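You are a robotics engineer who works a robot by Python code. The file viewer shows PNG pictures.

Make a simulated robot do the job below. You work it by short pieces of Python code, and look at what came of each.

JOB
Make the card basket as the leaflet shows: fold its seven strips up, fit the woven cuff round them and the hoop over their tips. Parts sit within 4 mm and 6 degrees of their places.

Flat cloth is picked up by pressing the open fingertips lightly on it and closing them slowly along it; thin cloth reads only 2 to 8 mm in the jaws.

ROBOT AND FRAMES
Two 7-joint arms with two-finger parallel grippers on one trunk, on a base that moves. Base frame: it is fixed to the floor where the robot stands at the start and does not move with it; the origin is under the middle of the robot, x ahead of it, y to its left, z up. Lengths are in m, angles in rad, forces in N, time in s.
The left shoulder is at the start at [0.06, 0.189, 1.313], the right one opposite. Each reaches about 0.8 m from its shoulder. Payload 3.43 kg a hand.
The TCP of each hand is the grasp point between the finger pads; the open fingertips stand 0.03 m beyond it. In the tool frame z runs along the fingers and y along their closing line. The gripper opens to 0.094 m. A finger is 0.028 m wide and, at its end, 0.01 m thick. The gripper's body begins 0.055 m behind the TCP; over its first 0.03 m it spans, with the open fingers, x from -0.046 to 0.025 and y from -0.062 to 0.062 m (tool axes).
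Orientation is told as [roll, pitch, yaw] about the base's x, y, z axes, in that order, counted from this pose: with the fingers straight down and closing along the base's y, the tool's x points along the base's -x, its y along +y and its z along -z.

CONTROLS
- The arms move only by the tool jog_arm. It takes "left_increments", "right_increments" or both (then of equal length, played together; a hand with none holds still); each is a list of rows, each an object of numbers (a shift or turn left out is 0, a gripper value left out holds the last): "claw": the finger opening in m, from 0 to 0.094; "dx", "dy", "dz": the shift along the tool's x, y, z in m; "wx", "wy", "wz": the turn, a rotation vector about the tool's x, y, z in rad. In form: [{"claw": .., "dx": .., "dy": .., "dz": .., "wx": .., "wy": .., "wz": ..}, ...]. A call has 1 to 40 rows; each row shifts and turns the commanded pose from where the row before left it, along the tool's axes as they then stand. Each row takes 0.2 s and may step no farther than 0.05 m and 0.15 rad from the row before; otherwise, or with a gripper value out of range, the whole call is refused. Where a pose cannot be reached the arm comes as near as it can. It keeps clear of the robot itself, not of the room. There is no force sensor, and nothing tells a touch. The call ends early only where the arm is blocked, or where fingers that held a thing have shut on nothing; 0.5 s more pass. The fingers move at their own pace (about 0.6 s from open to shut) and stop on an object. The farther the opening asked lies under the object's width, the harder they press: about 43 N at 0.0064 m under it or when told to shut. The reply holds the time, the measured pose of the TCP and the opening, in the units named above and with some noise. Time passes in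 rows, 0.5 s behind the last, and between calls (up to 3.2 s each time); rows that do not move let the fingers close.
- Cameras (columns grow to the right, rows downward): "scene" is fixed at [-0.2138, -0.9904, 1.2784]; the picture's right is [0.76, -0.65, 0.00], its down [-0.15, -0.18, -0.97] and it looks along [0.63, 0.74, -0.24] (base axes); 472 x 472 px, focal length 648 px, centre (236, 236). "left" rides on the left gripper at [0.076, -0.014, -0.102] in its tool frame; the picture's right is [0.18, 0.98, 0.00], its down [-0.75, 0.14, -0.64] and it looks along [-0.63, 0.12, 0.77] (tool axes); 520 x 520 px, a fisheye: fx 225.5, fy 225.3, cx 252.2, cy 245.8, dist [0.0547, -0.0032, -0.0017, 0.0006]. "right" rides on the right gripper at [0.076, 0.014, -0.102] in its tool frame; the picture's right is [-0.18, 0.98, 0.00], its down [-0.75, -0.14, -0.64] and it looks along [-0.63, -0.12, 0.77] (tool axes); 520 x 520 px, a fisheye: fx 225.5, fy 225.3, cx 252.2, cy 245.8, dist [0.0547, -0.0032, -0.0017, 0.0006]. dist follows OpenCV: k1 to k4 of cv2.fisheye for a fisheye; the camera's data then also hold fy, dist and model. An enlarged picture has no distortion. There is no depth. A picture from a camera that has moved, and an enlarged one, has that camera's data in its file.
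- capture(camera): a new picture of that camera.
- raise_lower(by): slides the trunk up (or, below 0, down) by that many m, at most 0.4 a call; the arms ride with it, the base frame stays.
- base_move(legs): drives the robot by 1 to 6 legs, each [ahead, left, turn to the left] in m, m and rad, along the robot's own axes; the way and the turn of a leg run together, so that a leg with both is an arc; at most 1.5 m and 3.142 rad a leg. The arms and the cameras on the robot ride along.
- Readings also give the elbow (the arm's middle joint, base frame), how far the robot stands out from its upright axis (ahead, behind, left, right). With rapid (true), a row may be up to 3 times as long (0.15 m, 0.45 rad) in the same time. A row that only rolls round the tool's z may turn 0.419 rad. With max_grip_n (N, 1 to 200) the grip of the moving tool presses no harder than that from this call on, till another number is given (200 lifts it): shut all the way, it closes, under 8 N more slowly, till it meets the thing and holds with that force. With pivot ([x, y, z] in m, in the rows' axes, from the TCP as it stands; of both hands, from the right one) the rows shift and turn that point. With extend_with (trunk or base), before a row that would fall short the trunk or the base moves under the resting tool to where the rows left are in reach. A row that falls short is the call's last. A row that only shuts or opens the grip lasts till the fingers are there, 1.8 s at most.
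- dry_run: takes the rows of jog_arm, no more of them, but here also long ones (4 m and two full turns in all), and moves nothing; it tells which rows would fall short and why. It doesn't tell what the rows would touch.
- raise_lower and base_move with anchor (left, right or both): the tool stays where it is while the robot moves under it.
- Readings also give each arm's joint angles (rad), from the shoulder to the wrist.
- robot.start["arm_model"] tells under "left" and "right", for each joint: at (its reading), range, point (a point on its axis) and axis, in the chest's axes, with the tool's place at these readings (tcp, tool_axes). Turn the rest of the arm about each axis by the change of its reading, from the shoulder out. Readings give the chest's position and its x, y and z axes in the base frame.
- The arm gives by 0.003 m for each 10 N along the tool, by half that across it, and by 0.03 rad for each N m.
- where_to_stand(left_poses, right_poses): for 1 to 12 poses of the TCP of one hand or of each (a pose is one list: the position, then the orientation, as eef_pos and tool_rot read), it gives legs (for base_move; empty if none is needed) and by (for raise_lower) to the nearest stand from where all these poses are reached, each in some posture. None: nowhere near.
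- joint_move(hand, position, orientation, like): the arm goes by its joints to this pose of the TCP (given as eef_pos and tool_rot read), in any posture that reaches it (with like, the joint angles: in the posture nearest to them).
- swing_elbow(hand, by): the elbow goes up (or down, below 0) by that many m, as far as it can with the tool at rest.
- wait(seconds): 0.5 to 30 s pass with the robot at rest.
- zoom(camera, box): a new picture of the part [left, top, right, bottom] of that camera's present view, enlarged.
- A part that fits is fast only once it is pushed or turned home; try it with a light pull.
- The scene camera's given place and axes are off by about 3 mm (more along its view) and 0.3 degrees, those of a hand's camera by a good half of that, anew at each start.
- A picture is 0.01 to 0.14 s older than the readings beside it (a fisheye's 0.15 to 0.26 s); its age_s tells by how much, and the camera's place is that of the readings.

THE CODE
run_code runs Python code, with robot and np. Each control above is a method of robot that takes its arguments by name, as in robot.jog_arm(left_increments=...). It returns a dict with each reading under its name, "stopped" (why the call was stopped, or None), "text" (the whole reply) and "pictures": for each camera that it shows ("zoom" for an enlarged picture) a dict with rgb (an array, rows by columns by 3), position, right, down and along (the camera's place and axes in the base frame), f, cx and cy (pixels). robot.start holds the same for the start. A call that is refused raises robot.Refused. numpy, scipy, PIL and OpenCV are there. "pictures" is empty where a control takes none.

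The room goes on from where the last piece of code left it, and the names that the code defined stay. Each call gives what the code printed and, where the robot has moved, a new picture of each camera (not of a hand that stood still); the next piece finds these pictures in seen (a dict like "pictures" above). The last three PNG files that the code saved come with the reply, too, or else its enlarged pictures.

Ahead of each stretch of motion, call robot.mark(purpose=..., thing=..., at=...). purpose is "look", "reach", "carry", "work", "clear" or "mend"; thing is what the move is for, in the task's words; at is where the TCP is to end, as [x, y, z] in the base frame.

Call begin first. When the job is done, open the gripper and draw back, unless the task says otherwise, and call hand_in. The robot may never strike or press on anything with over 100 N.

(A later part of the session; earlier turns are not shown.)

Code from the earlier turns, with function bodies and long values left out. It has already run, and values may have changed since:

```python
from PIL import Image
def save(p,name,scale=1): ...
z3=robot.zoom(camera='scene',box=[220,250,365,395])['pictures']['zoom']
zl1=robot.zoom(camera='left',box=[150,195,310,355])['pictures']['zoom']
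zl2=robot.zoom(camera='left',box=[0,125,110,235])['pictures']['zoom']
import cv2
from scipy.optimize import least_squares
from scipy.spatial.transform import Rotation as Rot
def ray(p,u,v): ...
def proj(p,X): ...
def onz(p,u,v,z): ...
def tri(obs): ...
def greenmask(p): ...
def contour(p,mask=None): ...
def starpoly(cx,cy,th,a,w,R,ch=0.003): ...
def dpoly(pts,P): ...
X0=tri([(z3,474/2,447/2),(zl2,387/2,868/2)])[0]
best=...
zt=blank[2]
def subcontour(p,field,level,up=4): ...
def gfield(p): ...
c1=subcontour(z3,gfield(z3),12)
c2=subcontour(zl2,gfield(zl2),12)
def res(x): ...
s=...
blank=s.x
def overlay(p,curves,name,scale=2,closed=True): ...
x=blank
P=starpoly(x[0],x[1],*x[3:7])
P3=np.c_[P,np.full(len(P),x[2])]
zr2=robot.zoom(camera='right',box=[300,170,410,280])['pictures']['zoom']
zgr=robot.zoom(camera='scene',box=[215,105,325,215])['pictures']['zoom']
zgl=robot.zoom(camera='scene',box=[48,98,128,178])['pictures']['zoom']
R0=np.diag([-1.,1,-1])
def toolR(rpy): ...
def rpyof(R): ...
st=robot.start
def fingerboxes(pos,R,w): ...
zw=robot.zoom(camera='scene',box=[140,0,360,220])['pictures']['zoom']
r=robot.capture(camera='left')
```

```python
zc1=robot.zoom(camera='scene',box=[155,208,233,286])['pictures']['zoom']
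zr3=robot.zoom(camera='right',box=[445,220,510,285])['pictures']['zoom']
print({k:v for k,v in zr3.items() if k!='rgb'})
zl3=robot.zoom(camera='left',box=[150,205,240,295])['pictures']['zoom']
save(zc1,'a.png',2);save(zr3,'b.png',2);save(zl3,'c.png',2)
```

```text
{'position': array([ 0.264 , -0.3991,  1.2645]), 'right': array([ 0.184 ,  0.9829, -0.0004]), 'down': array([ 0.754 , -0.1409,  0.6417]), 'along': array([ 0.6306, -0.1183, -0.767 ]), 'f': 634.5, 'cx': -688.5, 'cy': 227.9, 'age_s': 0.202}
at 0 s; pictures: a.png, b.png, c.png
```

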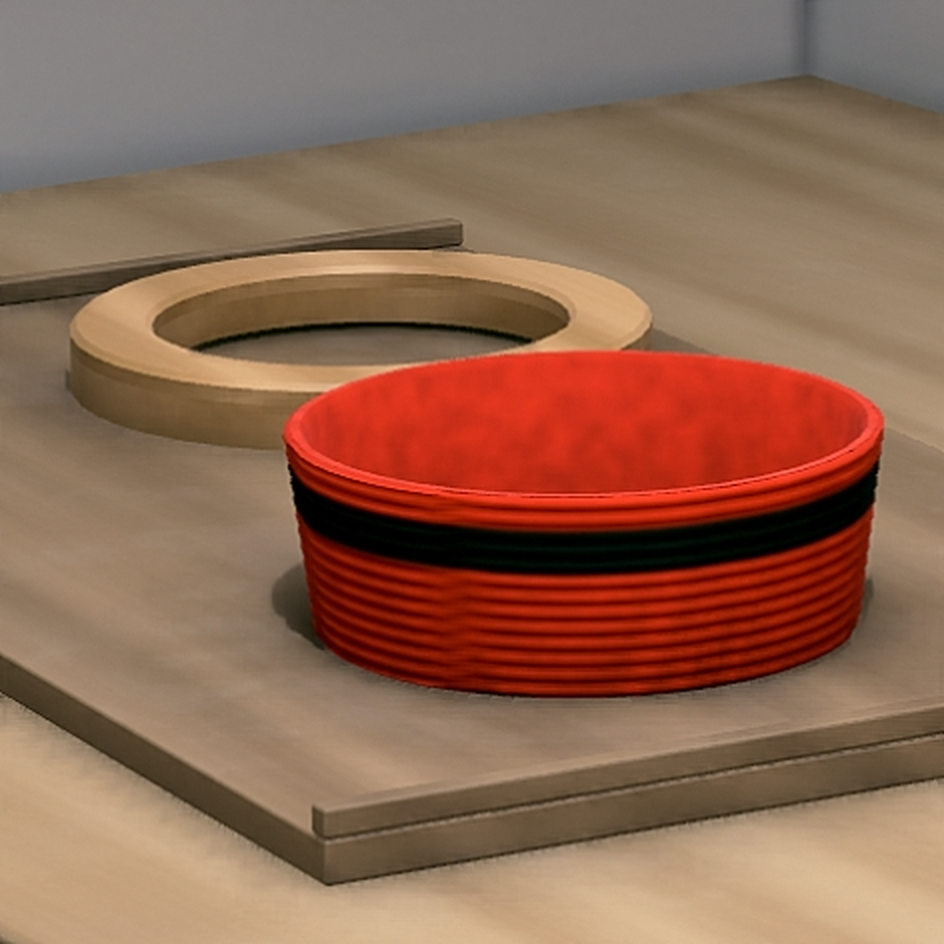

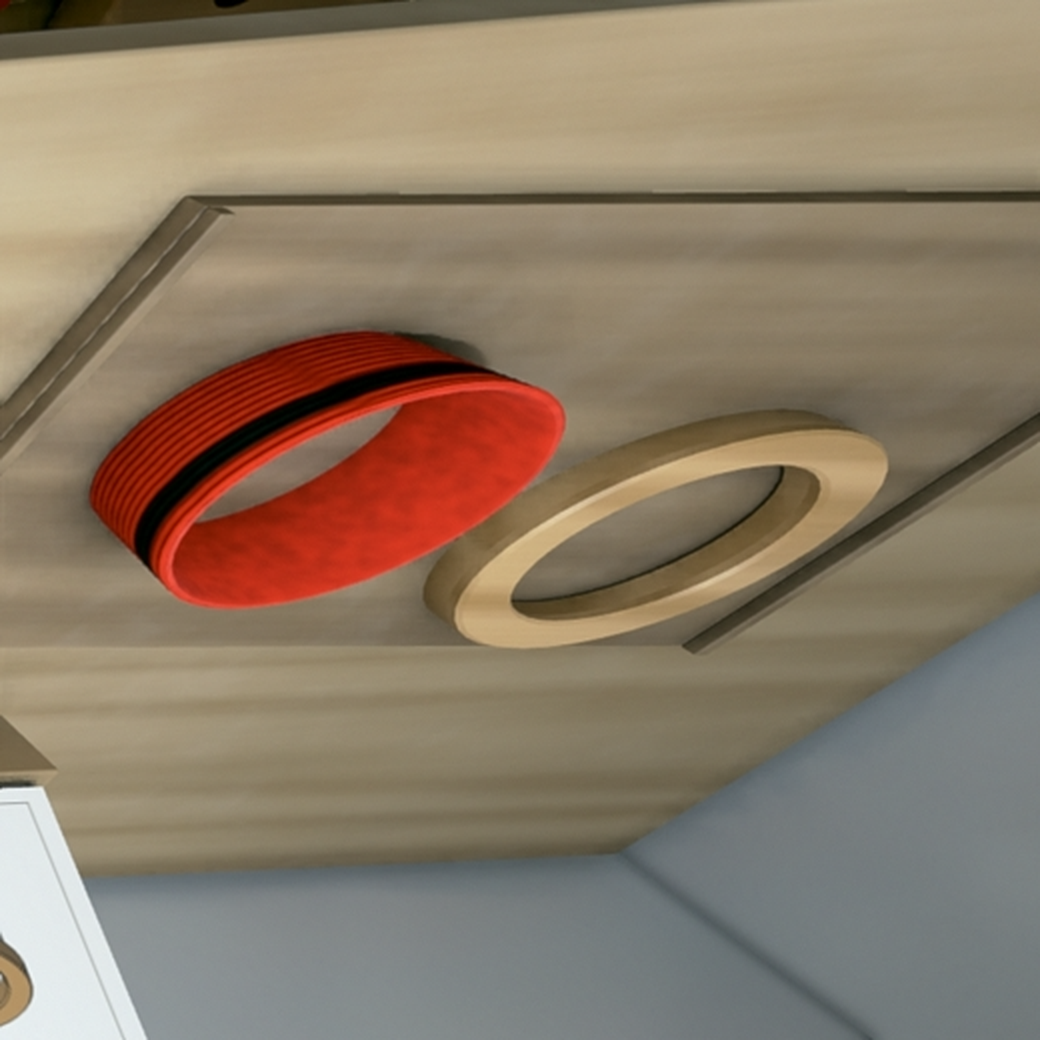

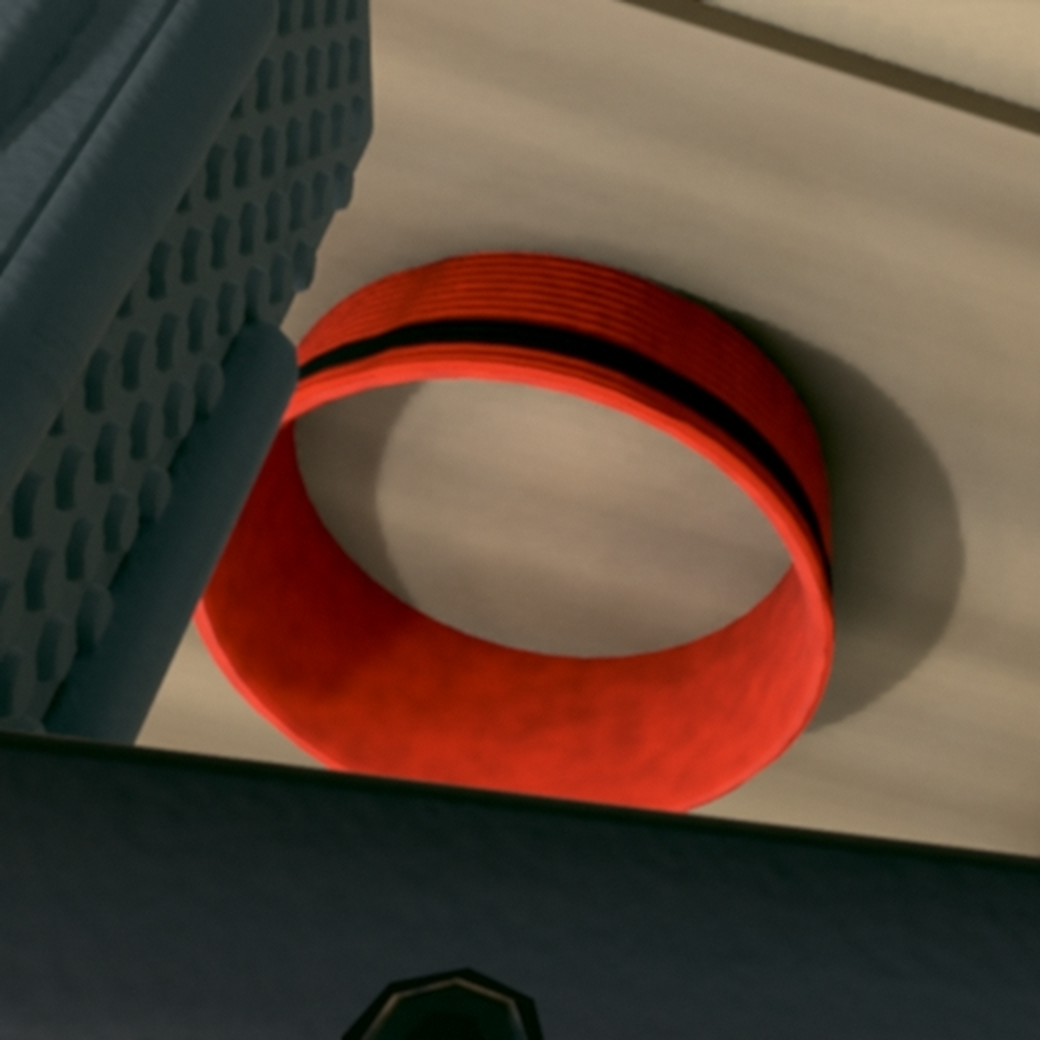

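```python
def circ(c,r,z,n=180):
    t=np.linspace(0,2*np.pi,n,endpoint=False);return np.c_[c[0]+r*np.cos(t),c[1]+r*np.sin(t),np.full(n,z)]
def corr(p,e):
    # e: shift(3) and turn(3) in the camera's own axes
    C=np.c_[p['right'],p['down'],p['along']]
    U,_,Vt=np.linalg.svd(C);C=U@Vt
    q=dict(p);q['position']=p['position']+C@e[:3];C2=C@Rot.from_rotvec(e[3:]).as_matrix()
    q['right'],q['down'],q['along']=C2.T;return q
A=lambda l:np.array(l,float)/2
circobs=[ # (cam,pic,name,points)
('s',zc1,'cto',A([(283,434),(300,409),(350,382),(450,359),(580,350),(700,355),(800,373),(860,394),(884,420)])),
('s',zc1,'cbo',A([(330,652),(380,674),(450,689),(570,697),(700,690),(780,673),(835,648)])),
('s',zc1,'hto',A([(70,330),(100,298),(200,265),(350,250),(500,256),(600,279),(652,318),(130,372),(250,390)])),
('s',zc1,'hti',A([(153,326),(200,293),(350,275),(500,284),(569,318),(200,352),(320,365),(450,361),(540,342)])),
('s',zc1,'hbo',A([(80,407),(130,430),(200,443),(270,449)])),
('r',zr3,'cto',A([(565,415),(545,468),(480,525),(400,567),(300,600),(230,608),(175,597)])),
('r',zr3,'cbo',A([(90,495),(110,449),(200,380),(280,345),(360,331)])),
('r',zr3,'cbi',A([(200,521),(280,495),(350,455),(395,415)])),
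('r',zr3,'hto',A([(888,465),(860,511),(760,580),(650,622),(530,648),(470,642),(452,618)])),
('r',zr3,'hbo',A([(423,595),(450,545),(560,474),(660,433),(780,409)])),
('l',zl3,'cto',A([(833,640),(815,712),(760,772),(700,806),(320,762),(240,694),(198,630)])),
('l',zl3,'cti',A([(310,410),(380,386),(460,377),(560,391),(650,424),(730,477),(785,545)])),
('l',zl3,'cbi',A([(296,450),(320,520),(400,598),(500,644),(590,658),(680,646),(760,603)])),
('l',zl3,'cbo',A([(320,318),(400,271),(510,252),(620,271),(720,318),(795,392)])),
('l',zl1,'hbo',A([(670,480),(730,441),(810,427),(880,444),(935,484)])),
('l',zl1,'hto',A([(645,530),(690,479),(750,455),(810,450),(880,469),(935,513),(950,560)])),
]
# fingertip corners in scene: (pic, hand, local xyz, pixel)
tips=[(zgr,'right',[.014,.057,.03],(126,750)),(zgr,'right',[-.014,.047,.03],(301,741)),(zgr,'right',[.014,.047,.03],(163,761)),
(zgr,'right',[.014,-.047,.03],(618,853)),(zgr,'right',[-.014,-.057,.03],(805,836)),
(zgl,'left',[.014,.057,.03],(279,802)),(zgl,'left',[-.014,.047,.03],(436,796)),(zgl,'left',[.014,-.047,.03],(552,860)),(zgl,'left',[-.014,-.057,.03],(716,852))]
ptobs={'tray1':[('s',zc1,(327,884)),('r',zr3,(186,196))],'tray2':[('s',zc1,(463,226)),('r',zr3,(690,651))]}
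starR=A([(530,229),(600,226),(648,222),(655,262),(630,330),(505,265),(495,310),(845,318),(750,375),(660,430),(880,345),(895,375),(850,432),(750,487),(800,576),(845,620),(150,622),(95,680),(200,701),(260,845),(320,835)])
names=['cx','cy','zb','zc','rto','rbo','tw','hx','hy','hz','hro','hri','bx','by','bz','bth','ba','bw','bR']
g0=np.array([.68,.22,.85,.89,.058,.053,.003,.75,.37,.865,.063,.045,.61,-.2,.84,3.05,.044,.039,.119])
P0=np.r_[tri([(p,u/2,v/2) for c,p,(u,v) in ptobs['tray1']])[0],tri([(p,u/2,v/2) for c,p,(u,v) in ptobs['tray2']])[0]]
def circles(g):
    c=(g['cx'],g['cy']);h=(g['hx'],g['hy'])
    return {'cto':circ(c,g['rto'],g['zc']),'cti':circ(c,g['rto']-g['tw'],g['zc']),'cbo':circ(c,g['rbo'],g['zb']),'cbi':circ(c,g['rbo']-g['tw'],g['zb']),
     'hto':circ(h,g['hro'],g['hz']-.001),'hti':circ(h,g['hri'],g['hz']),'hbo':circ(h,g['hro'],g['zb'])}
def star3(g):
    P=starpoly(g['bx'],g['by'],g['bth'],g['ba'],g['bw'],g['bR'],0.004);return np.c_[P,np.full(len(P),g['bz'])]
sig=np.r_[[.003,.003,.005],[.005]*3,[.002]*3,[.004]*3,[.002]*3,[.004]*3]
def resBA(x,split=False):
    E={'s':x[0:6],'l':x[6:12],'r':x[12:18]};g=dict(zip(names,x[18:18+len(names)]));PP=x[18+len(names):].reshape(-1,3)
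    C=circles(g);out=[x[:18]/sig]
    for c,p,n,pts in circobs: out.append(dpoly(pts,proj(corr(p,E[c]),C[n]))/1.0)
    S=star3(g)
    out.append(dpoly(c1[::12],proj(corr(z3,E['s']),S))/1.5);out.append(dpoly(c2[::12],proj(corr(zl2,E['l']),S))/1.5)
    out.append(dpoly(starR,proj(corr(zr2,E['r']),S))/1.0)
    for p,h,l,uv in tips:
        X=np.array(st[h+'_eef_pos'])+toolR(st[h+'_tool_rot'])@np.array(l)
        out.append((proj(corr(p,E['s']),X)-A(uv))/3)
    for k,X in zip(ptobs,PP):
        for c,p,uv in ptobs[k]: out.append((proj(corr(p,E[c]),X)-A(uv))/2)
    return out if split else np.concatenate(out)
s=least_squares(resBA,np.r_[np.zeros(18),g0,P0],x_scale=0.01,loss='soft_l1',f_scale=2)
xBA=s.x;print(s.cost);print(xBA[:18].reshape(3,6));G=dict(zip(names,xBA[18:]));print({k:round(float(v),4) for k,v in G.items()});print(xBA[18+len(names):])
print([round(float(np.sqrt(np.mean(o**2))),2) for o in resBA(xBA,True)])
E={'s':xBA[0:6],'l':xBA[6:12],'r':xBA[12:18]}
cov=np.linalg.pinv(s.jac.T@s.jac);print(dict(zip(names,np.round(np.sqrt(np.diag(cov))[18:],4))))
overlay(corr(zc1,E['s']),list(circles(G).values()),'a.png');overlay(corr(z3,E['s']),[star3(G)],'b.png');overlay(corr(zr3,E['r']),list(circles(G).values()),'c.png')
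```

```text
51.863534759413085
[[ 0.0011 -0.0004  0.0014  0.0002  0.0059  0.0035]
 [-0.     -0.0012  0.0027  0.0021  0.0013 -0.001 ]
 [-0.0011 -0.0007  0.0014 -0.0007 -0.0026 -0.0016]]
{'cx': 0.7192, 'cy': 0.2061, 'zb': 0.8488, 'zc': 0.89, 'rto': 0.0597, 'rbo': 0.0542, 'tw': 0.0034, 'hx': 0.8065, 'hy': 0.3987, 'hz': 0.8628, 'hro': 0.0657, 'hri': 0.0466, 'bx': 0.6117, 'by': -0.1995, 'bz': 0.8406, 'bth': 3.0364, 'ba': 0.0453, 'bw': 0.039, 'bR': 0.1202}
[0.594  0.1235 0.8403 0.8988 0.483  0.8552]
[0.59, 0.78, 0.66, 1.45, 1.34, 0.94, 0.45, 0.34, 0.53, 0.68, 0.54, 0.39, 0.56, 0.44, 0.65, 1.5, 1.58, 0.15, 0.19, 0.78, 0.32, 0.53, 0.47, 0.68, 0.08, 0.4, 0.32, 0.43, 0.33, 0.07, 0.11, 0.12, 0.18]
{'cx': np.float64(0.0016), 'cy': np.float64(0.0018), 'zb': np.float64(0.0011), 'zc': np.float64(0.001), 'rto': np.float64(0.0002), 'rbo': np.float64(0.0002), 'tw': np.float64(0.0003), 'hx': np.float64(0.0021), 'hy': np.float64(0.0023), 'hz': np.float64(0.0011), 'hro': np.float64(0.0003), 'hri': np.float64(0.0003), 'bx': np.float64(0.0014), 'by': np.float64(0.0014), 'bz': np.float64(0.0011), 'bth': np.float64(0.002), 'ba': np.float64(0.0007), 'bw': np.float64(0.0002), 'bR': np.float64(0.0004)}
at 0 s; pictures: a.png, b.png, c.png
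```

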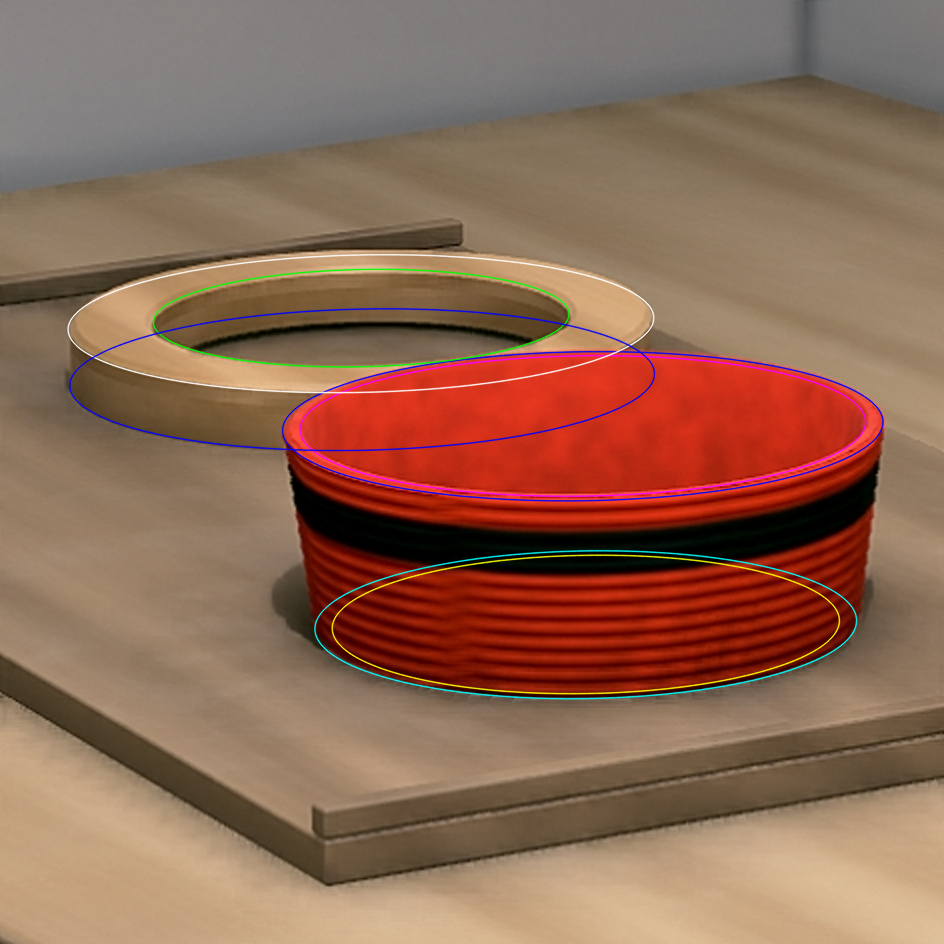

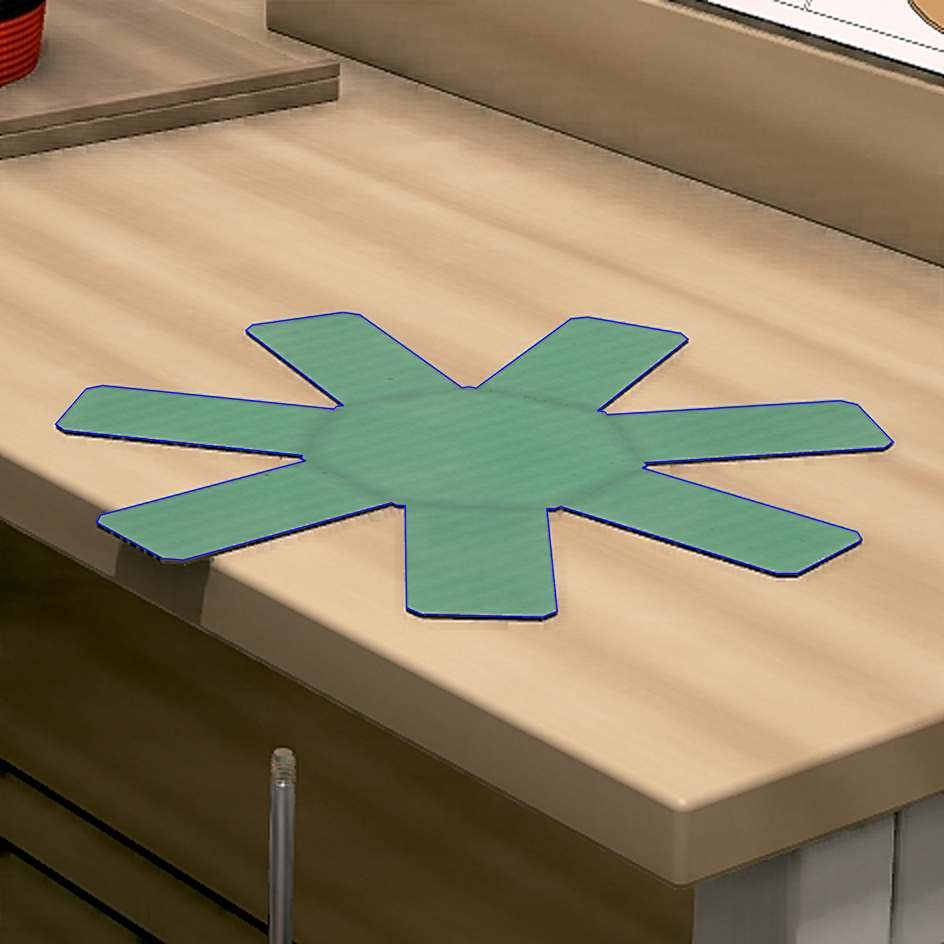

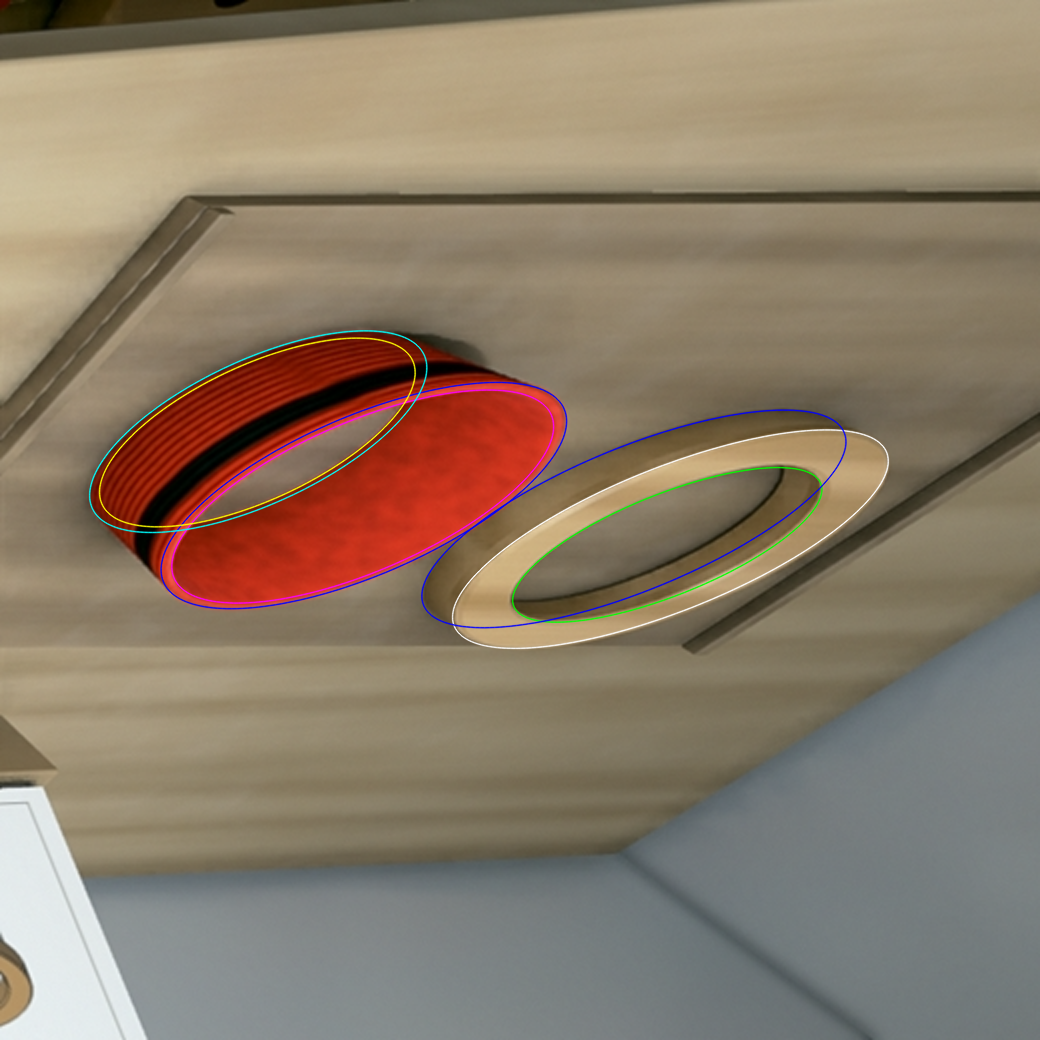

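```python
ze=robot.zoom(camera='scene',box=[215,300,293,378])['pictures']['zoom'];save(ze,'a.png',2)
ze2=robot.zoom(camera='right',box=[340,170,400,230])['pictures']['zoom'];save(ze2,'b.png',2)
# top-down rectification from the three cameras
def topdown(p,x0,x1,y0,y1,z,res=0.0005):
    xs=np.arange(x1,x0,-res);ys=np.arange(y1,y0,-res)
    X,Y=np.meshgrid(xs,ys,indexing='ij');uv=proj(p,np.stack([X,Y,np.full_like(X,z)],-1))-0.5
    return cv2.remap(np.ascontiguousarray(p['rgb']).astype(np.uint8),uv[...,0].astype(np.float32),uv[...,1].astype(np.float32),cv2.INTER_CUBIC)
zall=robot.zoom(camera='scene',box=[50,160,350,460])['pictures']['zoom'];save(zall,'c.png',2)
print('scene edge',onz(corr(z3,E['s']),*A([(0,455),(300,607),(680,806),(940,718)]).T,0.8395))
print('right edge',onz(corr(zr2,E['r']),*A([(0,310),(200,294),(700,254),(1000,231)]).T,0.8395))
print('right edge',onz(corr(zr3,E['r']),*A([(0,60),(400,26),(700,3)]).T,0.8395))
print('left edge',onz(corr(zl2,E['l']),*A([(0,622),(500,753),(1000,893)]).T,0.8395))
e=np.array([np.cos(G['bth']),np.sin(G['bth'])]);print('tip',np.array([G['bx'],G['by']])+e*G['bR'])
```

```text
scene edge [[ 0.508  -0.1126  0.8395]
 [ 0.4975 -0.2481  0.8395]
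 [ 0.484  -0.3913  0.8395]
 [ 0.5685 -0.4007  0.8395]]
right edge [[ 0.4882 -0.3432  0.8395]
 [ 0.4934 -0.2886  0.8395]
 [ 0.5063 -0.1555  0.8395]
 [ 0.5141 -0.0778  0.8395]]
right edge [[0.5241 0.0312 0.8395]
 [0.5355 0.1575 0.8395]
 [0.5448 0.2499 0.8395]]
left edge [[ 0.4925 -0.3239  0.8395]
 [ 0.5109 -0.0806  0.8395]
 [ 0.5423  0.2461  0.8395]]
tip [ 0.4921 -0.1869]
at 0 s; pictures: a.png, b.png, c.png
```

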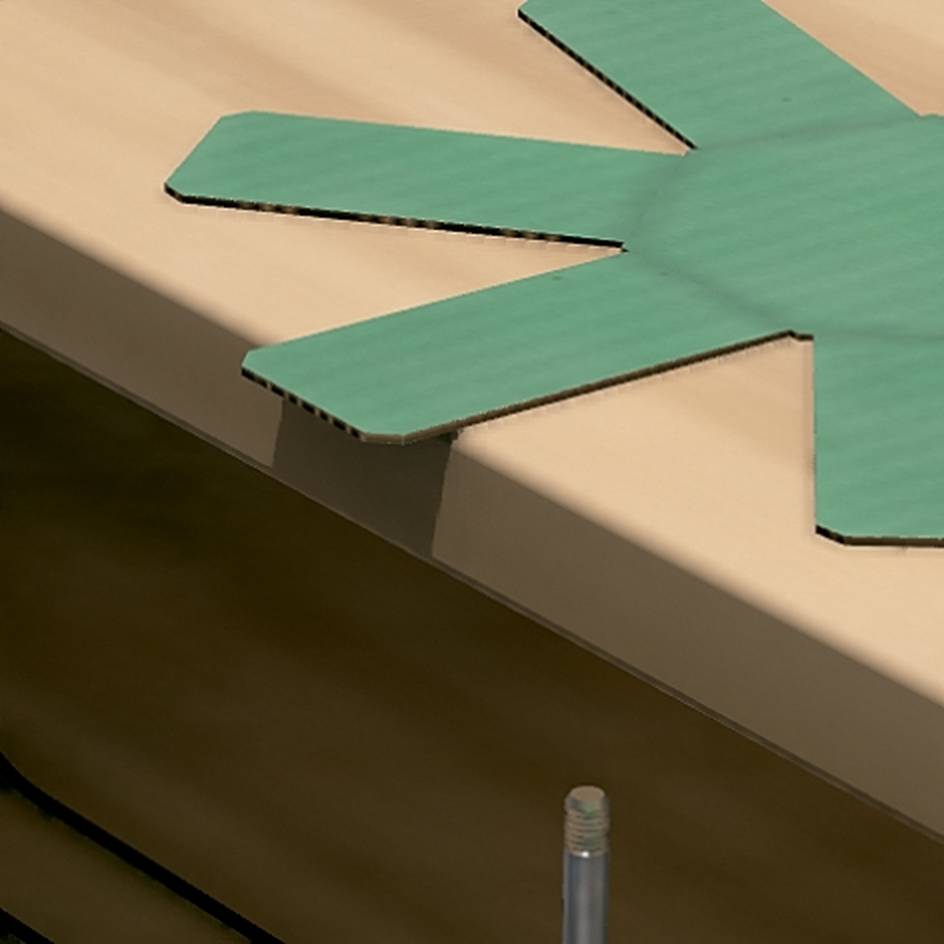

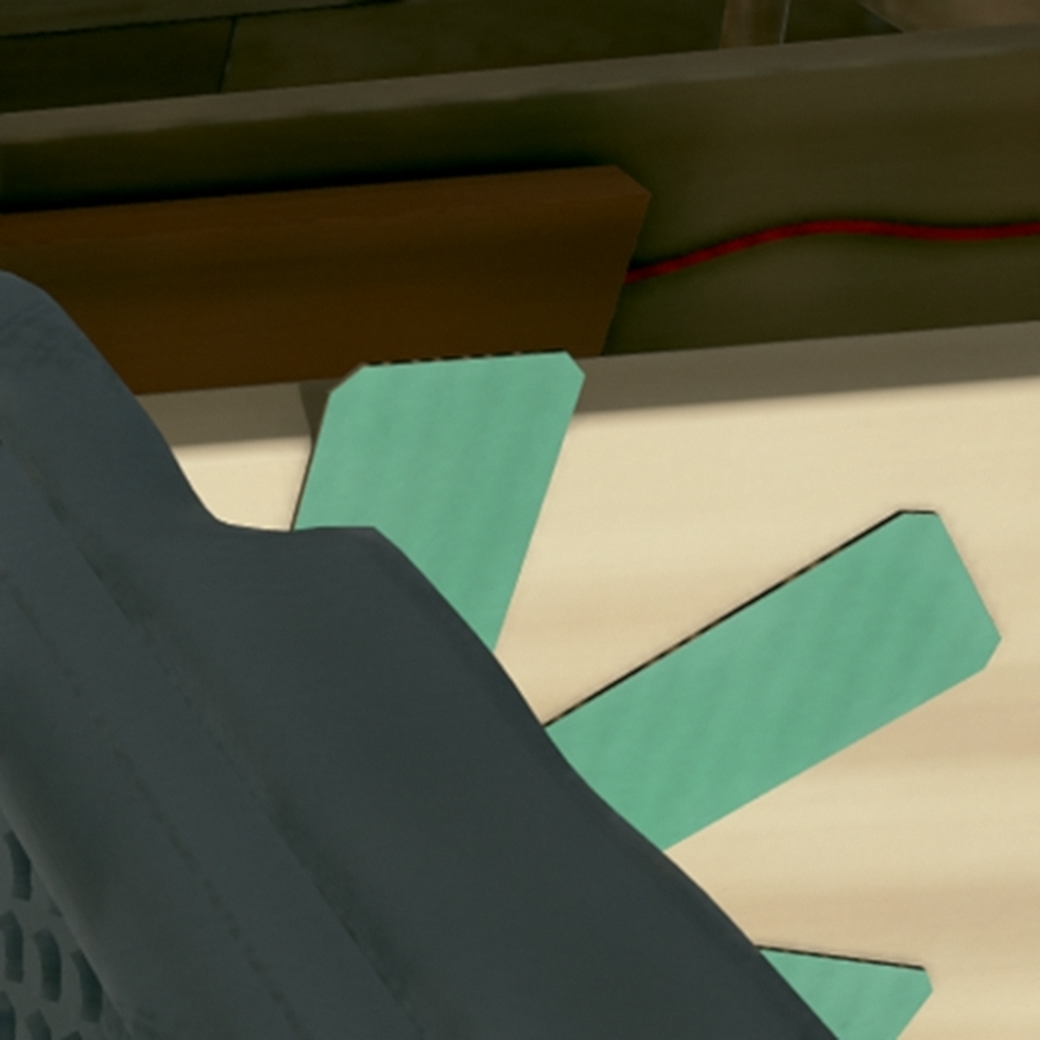

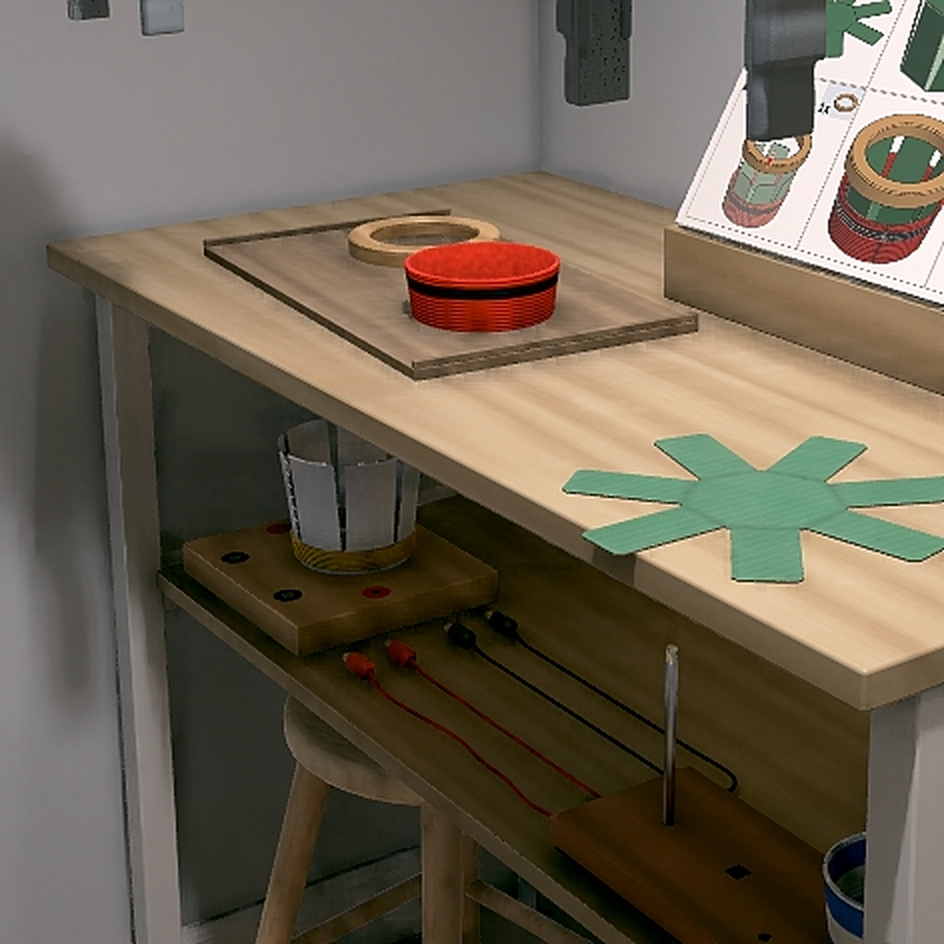

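```python
from scipy.spatial.transform import Slerp
S={k:v for k,v in st.items() if k not in('pictures','arm_model')}
def upd(r):
    for k,v in r.items():
        if k!='pictures':S[k]=v
    return r
def pose(h): return np.array(S[h+'_eef_pos'],float),toolR(S[h+'_tool_rot'])
def rows_from(p0,R0_,poses,claws=None):
    rows=[];p,R=p0,R0_
    for i,(q,Q) in enumerate(poses):
        d=R.T@(q-p);w=Rot.from_matrix(R.T@Q).as_rotvec()
        row=dict(dx=d[0],dy=d[1],dz=d[2],wx=w[0],wy=w[1],wz=w[2]);row={k:float(v) for k,v in row.items()}
        if claws is not None and claws[i] is not None: row['claw']=float(claws[i])
        rows.append(row);p,R=q,Q
    return rows
def ease(n):
    t=np.arange(1,n+1)/n;return 0.35*t+0.65*(3*t**2-2*t**3)
def bez(P,t):
    P=[np.array(p,float) for p in P]
    while len(P)>1:P=[(1-t)*a+t*b for a,b in zip(P,P[1:])]
    return P[0]
def path(P,Ra,Rb,n,rot_span=(0,1)):
    sl=Slerp([0,1],Rot.from_matrix([Ra,Rb]))
    return [(bez(P,t),sl(np.clip((t-rot_span[0])/(rot_span[1]-rot_span[0]),0,1)).as_matrix()) for t in ease(n)]
def maxstep(rows): return max(np.linalg.norm([r.get(k,0) for k in('dx','dy','dz')]) for r in rows),max(np.linalg.norm([r.get(k,0) for k in('wx','wy','wz')]) for r in rows)
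AM=st['arm_model']
def fk(h,q):
    m=AM[h];R=np.eye(3);t=np.zeros(3);pts=[]
    for a,pt,ax,qi in zip(m['at'],m['point'],m['axis'],q):
        pt=np.array(pt);pts.append(R@pt+t)
        Rj=Rot.from_rotvec(np.array(ax)/np.linalg.norm(ax)*(qi-a)).as_matrix()
        t=t+R@(pt-Rj@pt);R=R@Rj
    return R@np.array(m['tcp'])+t,R@np.array(m['tool_axes']).T,np.array(pts)
def ik(h,p,R,chest,yaw=0,q0=None):
    m=AM[h];rg=np.array(m['range']);q0=np.array(m['at'] if q0 is None else q0);Z=Rot.from_euler('z',yaw).as_matrix()
    pl=Z.T@(p-np.array(chest));Rl=Z.T@R
    def f(q):
        a,B,_=fk(h,q);return np.r_[a-pl,0.3*Rot.from_matrix(B.T@Rl).as_rotvec(),0.001*(q-q0)]
    s=least_squares(f,np.clip(q0,rg[:,0]+1e-3,rg[:,1]-1e-3),bounds=(rg[:,0],rg[:,1]));return s.x,np.linalg.norm(s.fun[:6])
def Rlevel(yaw,up=1,pitch=0):
    z=np.array([np.cos(yaw)*np.cos(pitch),np.sin(yaw)*np.cos(pitch),-np.sin(pitch)]);x=up*np.array([-np.sin(yaw),np.cos(yaw),0]);return np.c_[x,np.cross(z,x),z]
yawS=-0.100;eS=np.array([np.cos(yawS),np.sin(yawS),0]);tip=np.array([0.4921,-0.1869,0.840])
pg=tip+eS*(0.008-0.03);ppre=pg-eS*0.025
p0,Rr=pose('right')
for up in (1,-1):
  Rg=Rlevel(yawS,up)
  for cz in (1.313,1.2,1.1):
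    q=None;worst=0
    for pp,RR in path([p0,[0.38,-0.3,1.05],ppre-eS*0.06+[0,0,0.01],ppre],Rr,Rg,22):
        q,e=ik('right',pp,RR,[0.0025,0,cz],0,q);worst=max(worst,e)
    print(up,cz,q,round(worst,4))
  rows=rows_from(p0,Rr,path([p0,[0.38,-0.3,1.05],ppre-eS*0.06+[0,0,0.01],ppre],Rr,Rg,22));print(maxstep(rows))
  print(robot.dry_run(right_increments=rows)['text'])
print('base front',onz(corr(zl2,E['l']),*A([(770,400),(980,475)]).T,0.15),onz(corr(zl2,E['l']),*A([(770,365),(970,430)]).T,0.25))
print('table corners',onz(corr(zall,E['s']),*A([(47,245),(540,172),(665,298),(862,675)]).T,0.8395))
pL=corr(st['pictures']['left'],E['l']);print('wall',onz(pL,np.array([370,345,325.]),np.array([30,90,135.]),0.0))
```

```text
1 1.313 [ 0.175   1.3317  1.5493  0.0349  2.8623  0.9599 -1.4694] 0.1453
1 1.2 [ 0.1623  1.1118  1.6581  0.0349  2.8623  0.9599 -1.4502] 0.1478
1 1.1 [ 0.1746 -0.0086  1.6581  1.2434  2.8623  0.9599 -1.4657] 0.1461
(np.float64(0.030514096027008525), np.float64(0.12948514881014273))
right hand would fall short: row 12, 13, 14, 15, 16, 17, 18, 19, 20, 21 (row 12: joint 3, 6 at its end (1 is at the shoulder); short by 0.005 m and 0.035 rad; another posture of the arm reaches the last pose; with extend_with the robot looks for a place from which the rows are in reach)
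-1 1.313 [-0.1292  1.3495  1.5271  0.0349 -2.8623  0.9599  1.4996] 0.1318
-1 1.2 [-0.1201  1.1096  1.6581  0.0349 -2.8623  0.9599  1.4729] 0.1339
-1 1.1 [-0.1282  0.015   1.6581  1.2169 -2.8623  0.9599  1.4943] 0.1327
(np.float64(0.030514096027008518), np.float64(0.12261119078270255))
right hand would fall short: row 12, 13, 14, 15, 16, 17, 18, 19, 20, 21 (row 12: joint 3, 6 at its end (1 is at the shoulder); short by 0.014 m and 0.07 rad; another posture of the arm reaches the last pose; with extend_with the robot looks for a place from which the rows are in reach)
base front [[ 0.2154 -0.1601  0.15  ]
 [ 0.2288  0.1167  0.15  ]] [[ 0.2057 -0.1151  0.25  ]
 [ 0.2104  0.1162  0.25  ]]
table corners [[ 0.584   0.6647  0.8395]
 [ 1.1171  0.6165  0.8395]
 [ 0.8774  0.1696  0.8395]
 [ 0.4817 -0.3923  0.8395]]
wall [[-0.0595  0.7694  0.    ]
 [ 0.2947  0.7308  0.    ]
 [ 0.5581  0.6999  0.    ]]
at 0 s; pictures: scene
```

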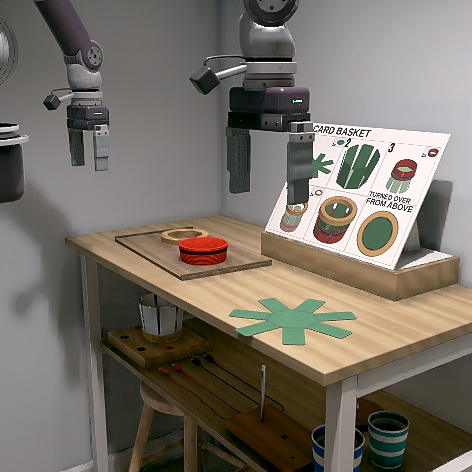

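```python
chest=np.array(S['chest position']);CA=np.array(S['chest axes']).T
q0=np.array(S['right_joint angles'])
Rg=Rlevel(yawS,1)
ppre=pg-eS*0.03
qg,e=ik('right',ppre,Rg,chest,0,[0,1.3,0.8,1.3,0,-1.7,1.57]);print(qg,e)
qg,e=ik('right',ppre,Rg,chest,0,[0,1.3,0.8,1.3,0,-1.7,-1.57]);print(qg,e)
for cz in (1.313,1.25,1.2,1.15):
    print(cz,ik('right',ppre,Rg,[chest[0],0,cz],0,[0,1.0,0.6,1.6,0,-1.7,-1.57]))
print(robot.where_to_stand(right_poses=[[*ppre,*rpyof(Rg)],[*pg,*rpyof(Rg)]])['text'])
cuff=np.array([G['cx'],G['cy'],G['zc']]);hoop=np.array([G['hx'],G['hy'],G['hz']])
pplace=cuff-eS*(0.1202+0.022)+[0,0,0.003]
for bx,by in ((0.2,0.2),(0.2,0.25),(0.18,0.2)):
  for cz in (1.313,1.2):
    ch=[bx,by,cz]
    print(bx,by,cz)
    print('  R',*ik('right',pplace,Rg,ch,-0.1,[-1,1.0,0.6,1.6,-0.8,-1.5,-1.57]))
    print('  Lpress',*ik('left',cuff+[0,0,-0.012],toolR([0,0,-0.1]),ch,-0.1))
    print('  Lhoop',*ik('left',hoop+[0,0,0.02],toolR([0,0,-0.1]),ch,-0.1))
zs=robot.zoom(camera='left',box=[170,90,340,210])['pictures']['zoom'];save(zs,'a.png',2)
```

```text
[-0.1601  1.91    0.6263  0.8576  0.268  -1.8129  1.6371] 7.734669109185013e-06
[-2.2515  2.7053 -0.1126  1.969   1.417  -0.9674 -3.002 ] 0.1759015615945234
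1.313 (array([-0.1551,  1.9296,  0.5741,  0.9048,  0.2637, -1.8273,  1.6397]), np.float64(1.694912966520108e-05))
1.25 (array([-0.1548,  1.6103,  0.7796,  1.1168,  0.2716, -1.9221,  1.6668]), np.float64(1.8155743049981335e-05))
1.2 (array([-0.1546,  1.3778,  0.901 ,  1.2738,  0.2763, -1.9662,  1.6801]), np.float64(1.918829332824073e-05))
1.15 (array([-0.1545,  1.1552,  0.9873,  1.4334,  0.2788, -1.9886,  1.6869]), np.float64(1.9804559280524625e-05))
legs: []
by: -0.1
0.2 0.2 1.313
  R [-0.9474  1.0908  1.6581  0.0349 -2.1244  0.9599 -1.881 ] 0.13125027265015238
  Lpress [-0.2792  1.4371  0.1105  1.0977  0.0003  0.4977  0.279 ] 9.664973543038648e-06
  Lhoop [ 0.1309  1.6754 -0.0584  0.7441 -0.0008  0.7818 -0.1303] 2.6157203374902602e-05
0.2 0.2 1.2
  R [-0.9548  0.5709  1.6581  0.5184 -2.068   0.9599 -1.9315] 0.13692575307243388
  Lpress [-0.2792  1.0956  0.141   1.3415  0.0003  0.5649  0.279 ] 6.388806424710963e-06
  Lhoop [ 0.1307  1.2844  0.0164  1.0573 -0.0007  0.7848 -0.1302] 1.0950490072026314e-05
0.2 0.25 1.313
  R [-0.8355  1.1314  1.6581  0.0349 -2.2222  0.9599 -1.8331] 0.1358086697240612
  Lpress [-0.3728  1.5171  0.0519  0.9817  0.0005  0.5922  0.3724] 1.3068834814948615e-05
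  Lhoop [ 0.0365  1.6814 -0.0618  0.7355 -0.0005  0.7879 -0.0361] 2.701784400945916e-05
0.2 0.25 1.2
  R [-0.8562  0.4146  1.6581  0.7719 -2.1715  0.9599 -1.8344] 0.1460278446402614
  Lpress [-0.3728  1.1652  0.0956  1.2408  0.0005  0.6414  0.3724] 8.035919209983698e-06
  Lhoop [ 0.0365  1.288   0.0146  1.0516 -0.0005  0.7887 -0.036 ] 1.1213398720238544e-05
0.18 0.2 1.313
  R [-0.9065  1.1232  1.6096  0.0349 -2.1659  0.9599 -1.8844] 0.1242455048122131
  Lpress [-0.2642  1.5107  0.0529  0.9976  0.0002  0.5817  0.2641] 1.2281930424214333e-05
  Lhoop [ 0.1297  1.8855 -0.2121  0.5049 -0.0007  0.9599 -0.1293] 0.002270306623617103
0.18 0.2 1.2
  R [-0.9038  0.9129  1.6581  0.0349 -2.0895  0.9599 -2.0416] 0.12587352175528238
  Lpress [-0.2642  1.158   0.1002  1.2512  0.0002  0.6336  0.2641] 7.274287311238235e-06
  Lhoop [ 0.1296  1.3856 -0.0394  0.9092 -0.0007  0.8875 -0.1291] 1.7029250075964933e-05
at 0 s; pictures: scene, a.png
```

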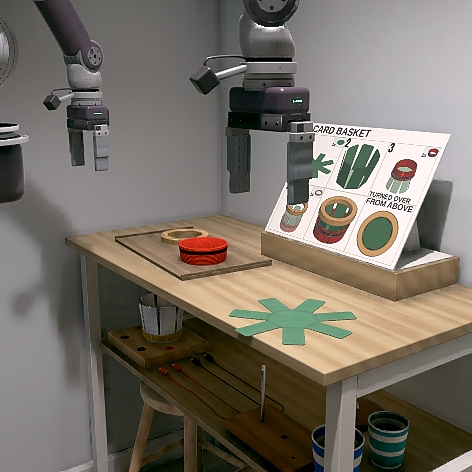

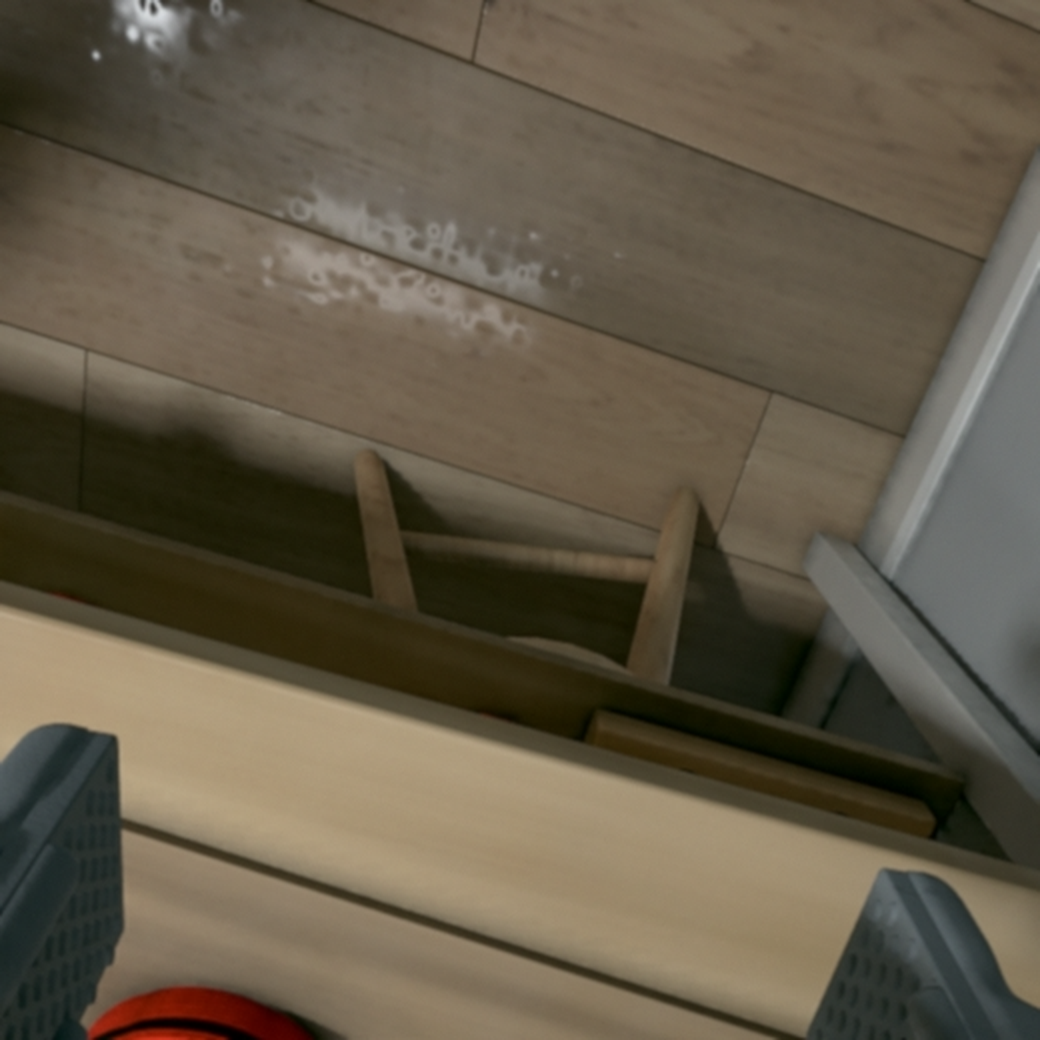

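```python
print('stool feet',onz(corr(zs,E['l']),*A([(367,450),(688,490),(820,535),(985,255)]).T,0.0))
qg,e=ik('right',ppre,Rg,chest,0,[-0.15,1.8,0.7,0.95,0.26,-1.8,1.63]);print(qg,e)
for bx,by in ((0.2,0.2),(0.2,0.25),(0.22,0.25)):
    ch=[bx,by,1.313]
    print(bx,by)
    print('  R',*ik('right',pplace,Rg,ch,-0.1,[-1,1.8,0.6,0.9,1.0,-1.5,1.57]))
    print('  Rback',*ik('right',pplace-eS*0.06+[0,-0.15,0.02],Rg,ch,-0.1,[-1,1.8,0.6,0.9,1.0,-1.5,1.57]))
def jpath(h,qa,qb,n,pa,Ra,pb,Rb):
    ch=np.array(S['chest position']);CA=np.array(S['chest axes']).T
    U,_,Vt=np.linalg.svd(CA);CA=U@Vt
    def W(q):
        a,B,_=fk(h,q);U,_,Vt=np.linalg.svd(B);return ch+CA@a,CA@U@Vt
    a0,B0=W(qa);a1,B1=W(qb);w0=Rot.from_matrix(Ra@B0.T).as_rotvec();w1=Rot.from_matrix(Rb@B1.T).as_rotvec()
    out=[]
    for t in ease(n):
        a,B=W(qa+(qb-qa)*t);out.append((a+(1-t)*(pa-a0)+t*(pb-a1),Rot.from_rotvec((1-t)*w0+t*w1).as_matrix()@B))
    return out
p0,Rr=pose('right')
PP=jpath('right',q0,qg,22,p0,Rr,ppre,Rg)
for p,R in PP:print(p,R[:,2],p+R@[0,-0.057,0.03],p+R@[0,0.057,0.03])
rows=rows_from(p0,Rr,PP);print(maxstep(rows));r=robot.dry_run(right_increments=rows);print(r['text'],r.keys())
```

```text
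stool feet [[0.6363 0.1883 0.    ]
 [0.6129 0.4982 0.    ]
 [0.6275 0.6388 0.    ]
 [0.3879 0.698  0.    ]]
[-0.1601  1.906   0.6384  0.8459  0.2678 -1.8093  1.6361] 1.4878519138744469e-06
0.2 0.2
  R [-1.1505  1.6839  0.6062  0.921   1.1512 -1.5975  1.6345] 1.5718122715795747e-06
  Rback [-0.9803  1.5808  0.9286  1.1645  1.0462 -1.8558  2.0258] 4.528907738400042e-06
0.2 0.25
  R [-1.0413  1.6517  0.6958  0.9915  1.0494 -1.6685  1.7419] 2.1691050272173277e-06
  Rback [-0.5956  1.521   1.188   0.9703  0.6673 -2.0071  1.8936] 2.0231252954843944e-05
0.22 0.25
  R [-1.1159  1.6468  0.718   1.007   1.1259 -1.6696  1.7784] 2.5756741337790258e-06
  Rback [-0.7361  1.5742  1.1323  1.0441  0.8342 -2.0071  2.0086] 1.766120424183873e-05
[ 0.3532 -0.4148  1.1532] [ 0.0233 -0.0158 -0.9996] [ 0.3519 -0.4723  1.124 ] [ 0.3558 -0.3584  1.1223]
[ 0.3708 -0.4167  1.1404] [ 0.0597 -0.0378 -0.9975] [ 0.368  -0.4746  1.1123] [ 0.3772 -0.3611  1.1085]
[ 0.3923 -0.4178  1.1244] [ 0.1055 -0.0639 -0.9924] [ 0.3875 -0.4761  1.0974] [ 0.4035 -0.3634  1.0918]
[ 0.4166 -0.4174  1.1056] [ 0.1597 -0.0924 -0.9828] [ 0.4094 -0.4758  1.0794] [ 0.4334 -0.3646  1.0728]
[ 0.4427 -0.4149  1.0844] [ 0.2214 -0.122  -0.9675] [ 0.4329 -0.473   1.0585] [ 0.4657 -0.364   1.0523]
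[ 0.4693 -0.4096  1.0614] [ 0.289  -0.1513 -0.9453] [ 0.4569 -0.4671  1.0351] [ 0.499  -0.3612  1.031 ]
[ 0.4952 -0.4012  1.037 ] [ 0.3609 -0.1788 -0.9153] [ 0.4804 -0.4575  1.0095] [ 0.5316 -0.3557  1.0097]
[ 0.5189 -0.3897  1.012 ] [ 0.4355 -0.2035 -0.8769] [ 0.5023 -0.4443  0.9822] [ 0.5617 -0.3473  0.9892]
[ 0.5394 -0.3752  0.9869] [ 0.5107 -0.2243 -0.83  ] [ 0.5216 -0.4276  0.954 ] [ 0.5878 -0.3362  0.97  ]
[ 0.5555 -0.358   0.9625] [ 0.5847 -0.2404 -0.7748] [ 0.5376 -0.4079  0.9258] [ 0.6084 -0.3227  0.9527]
[ 0.5664 -0.3389  0.9393] [ 0.6556 -0.251  -0.7122] [ 0.5497 -0.3856  0.8983] [ 0.6225 -0.3072  0.9376]
[ 0.5717 -0.3184  0.918 ] [ 0.7219 -0.2558 -0.643 ] [ 0.5574 -0.3617  0.8725] [ 0.6294 -0.2905  0.925 ]
[ 0.5713 -0.2975  0.8991] [ 0.782  -0.2546 -0.569 ] [ 0.5606 -0.337   0.8493] [ 0.6289 -0.2733  0.9147]
[ 0.5655 -0.277   0.8828] [ 0.8348 -0.2476 -0.4917] [ 0.5594 -0.3124  0.8293] [ 0.6216 -0.2565  0.9068]
[ 0.5548 -0.2576  0.8694] [ 0.8797 -0.2352 -0.4132] [ 0.5541 -0.2885  0.8129] [ 0.6083 -0.2408  0.9011]
[ 0.5402 -0.2399  0.8589] [ 0.9163 -0.2184 -0.3356] [ 0.5452 -0.2662  0.8003] [ 0.5902 -0.2266  0.8973]
[ 0.5229 -0.2243  0.8511] [ 0.9447 -0.1983 -0.2611] [ 0.5336 -0.246   0.7914] [ 0.5689 -0.2145  0.8951]
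[ 0.5041 -0.2111  0.8458] [ 0.9655 -0.1762 -0.1916] [ 0.5201 -0.2282  0.7858] [ 0.546  -0.2045  0.8943]
[ 0.4852 -0.2003  0.8425] [ 0.9797 -0.1537 -0.1291] [ 0.5059 -0.2131  0.7829] [ 0.5232 -0.1968  0.8944]
[ 0.4674 -0.192   0.8407] [ 0.9883 -0.1325 -0.0753] [ 0.4921 -0.2008  0.7819] [ 0.502  -0.1911  0.8951]
[ 0.4521 -0.1858  0.8401] [ 0.993  -0.114  -0.0318] [ 0.4798 -0.1913  0.7822] [ 0.4839 -0.1872  0.8961]
[ 0.4404 -0.1817  0.84  ] [ 0.995  -0.0998 -0.    ] [ 0.4702 -0.1847  0.783 ] [ 0.4702 -0.1847  0.897 ]
(np.float64(0.03647996107002102), np.float64(0.1481375297033489))
every row is in reach dict_keys(['stopped', 'text', 'every row is in reach', 'pictures'])
at 0 s; pictures: scene
```

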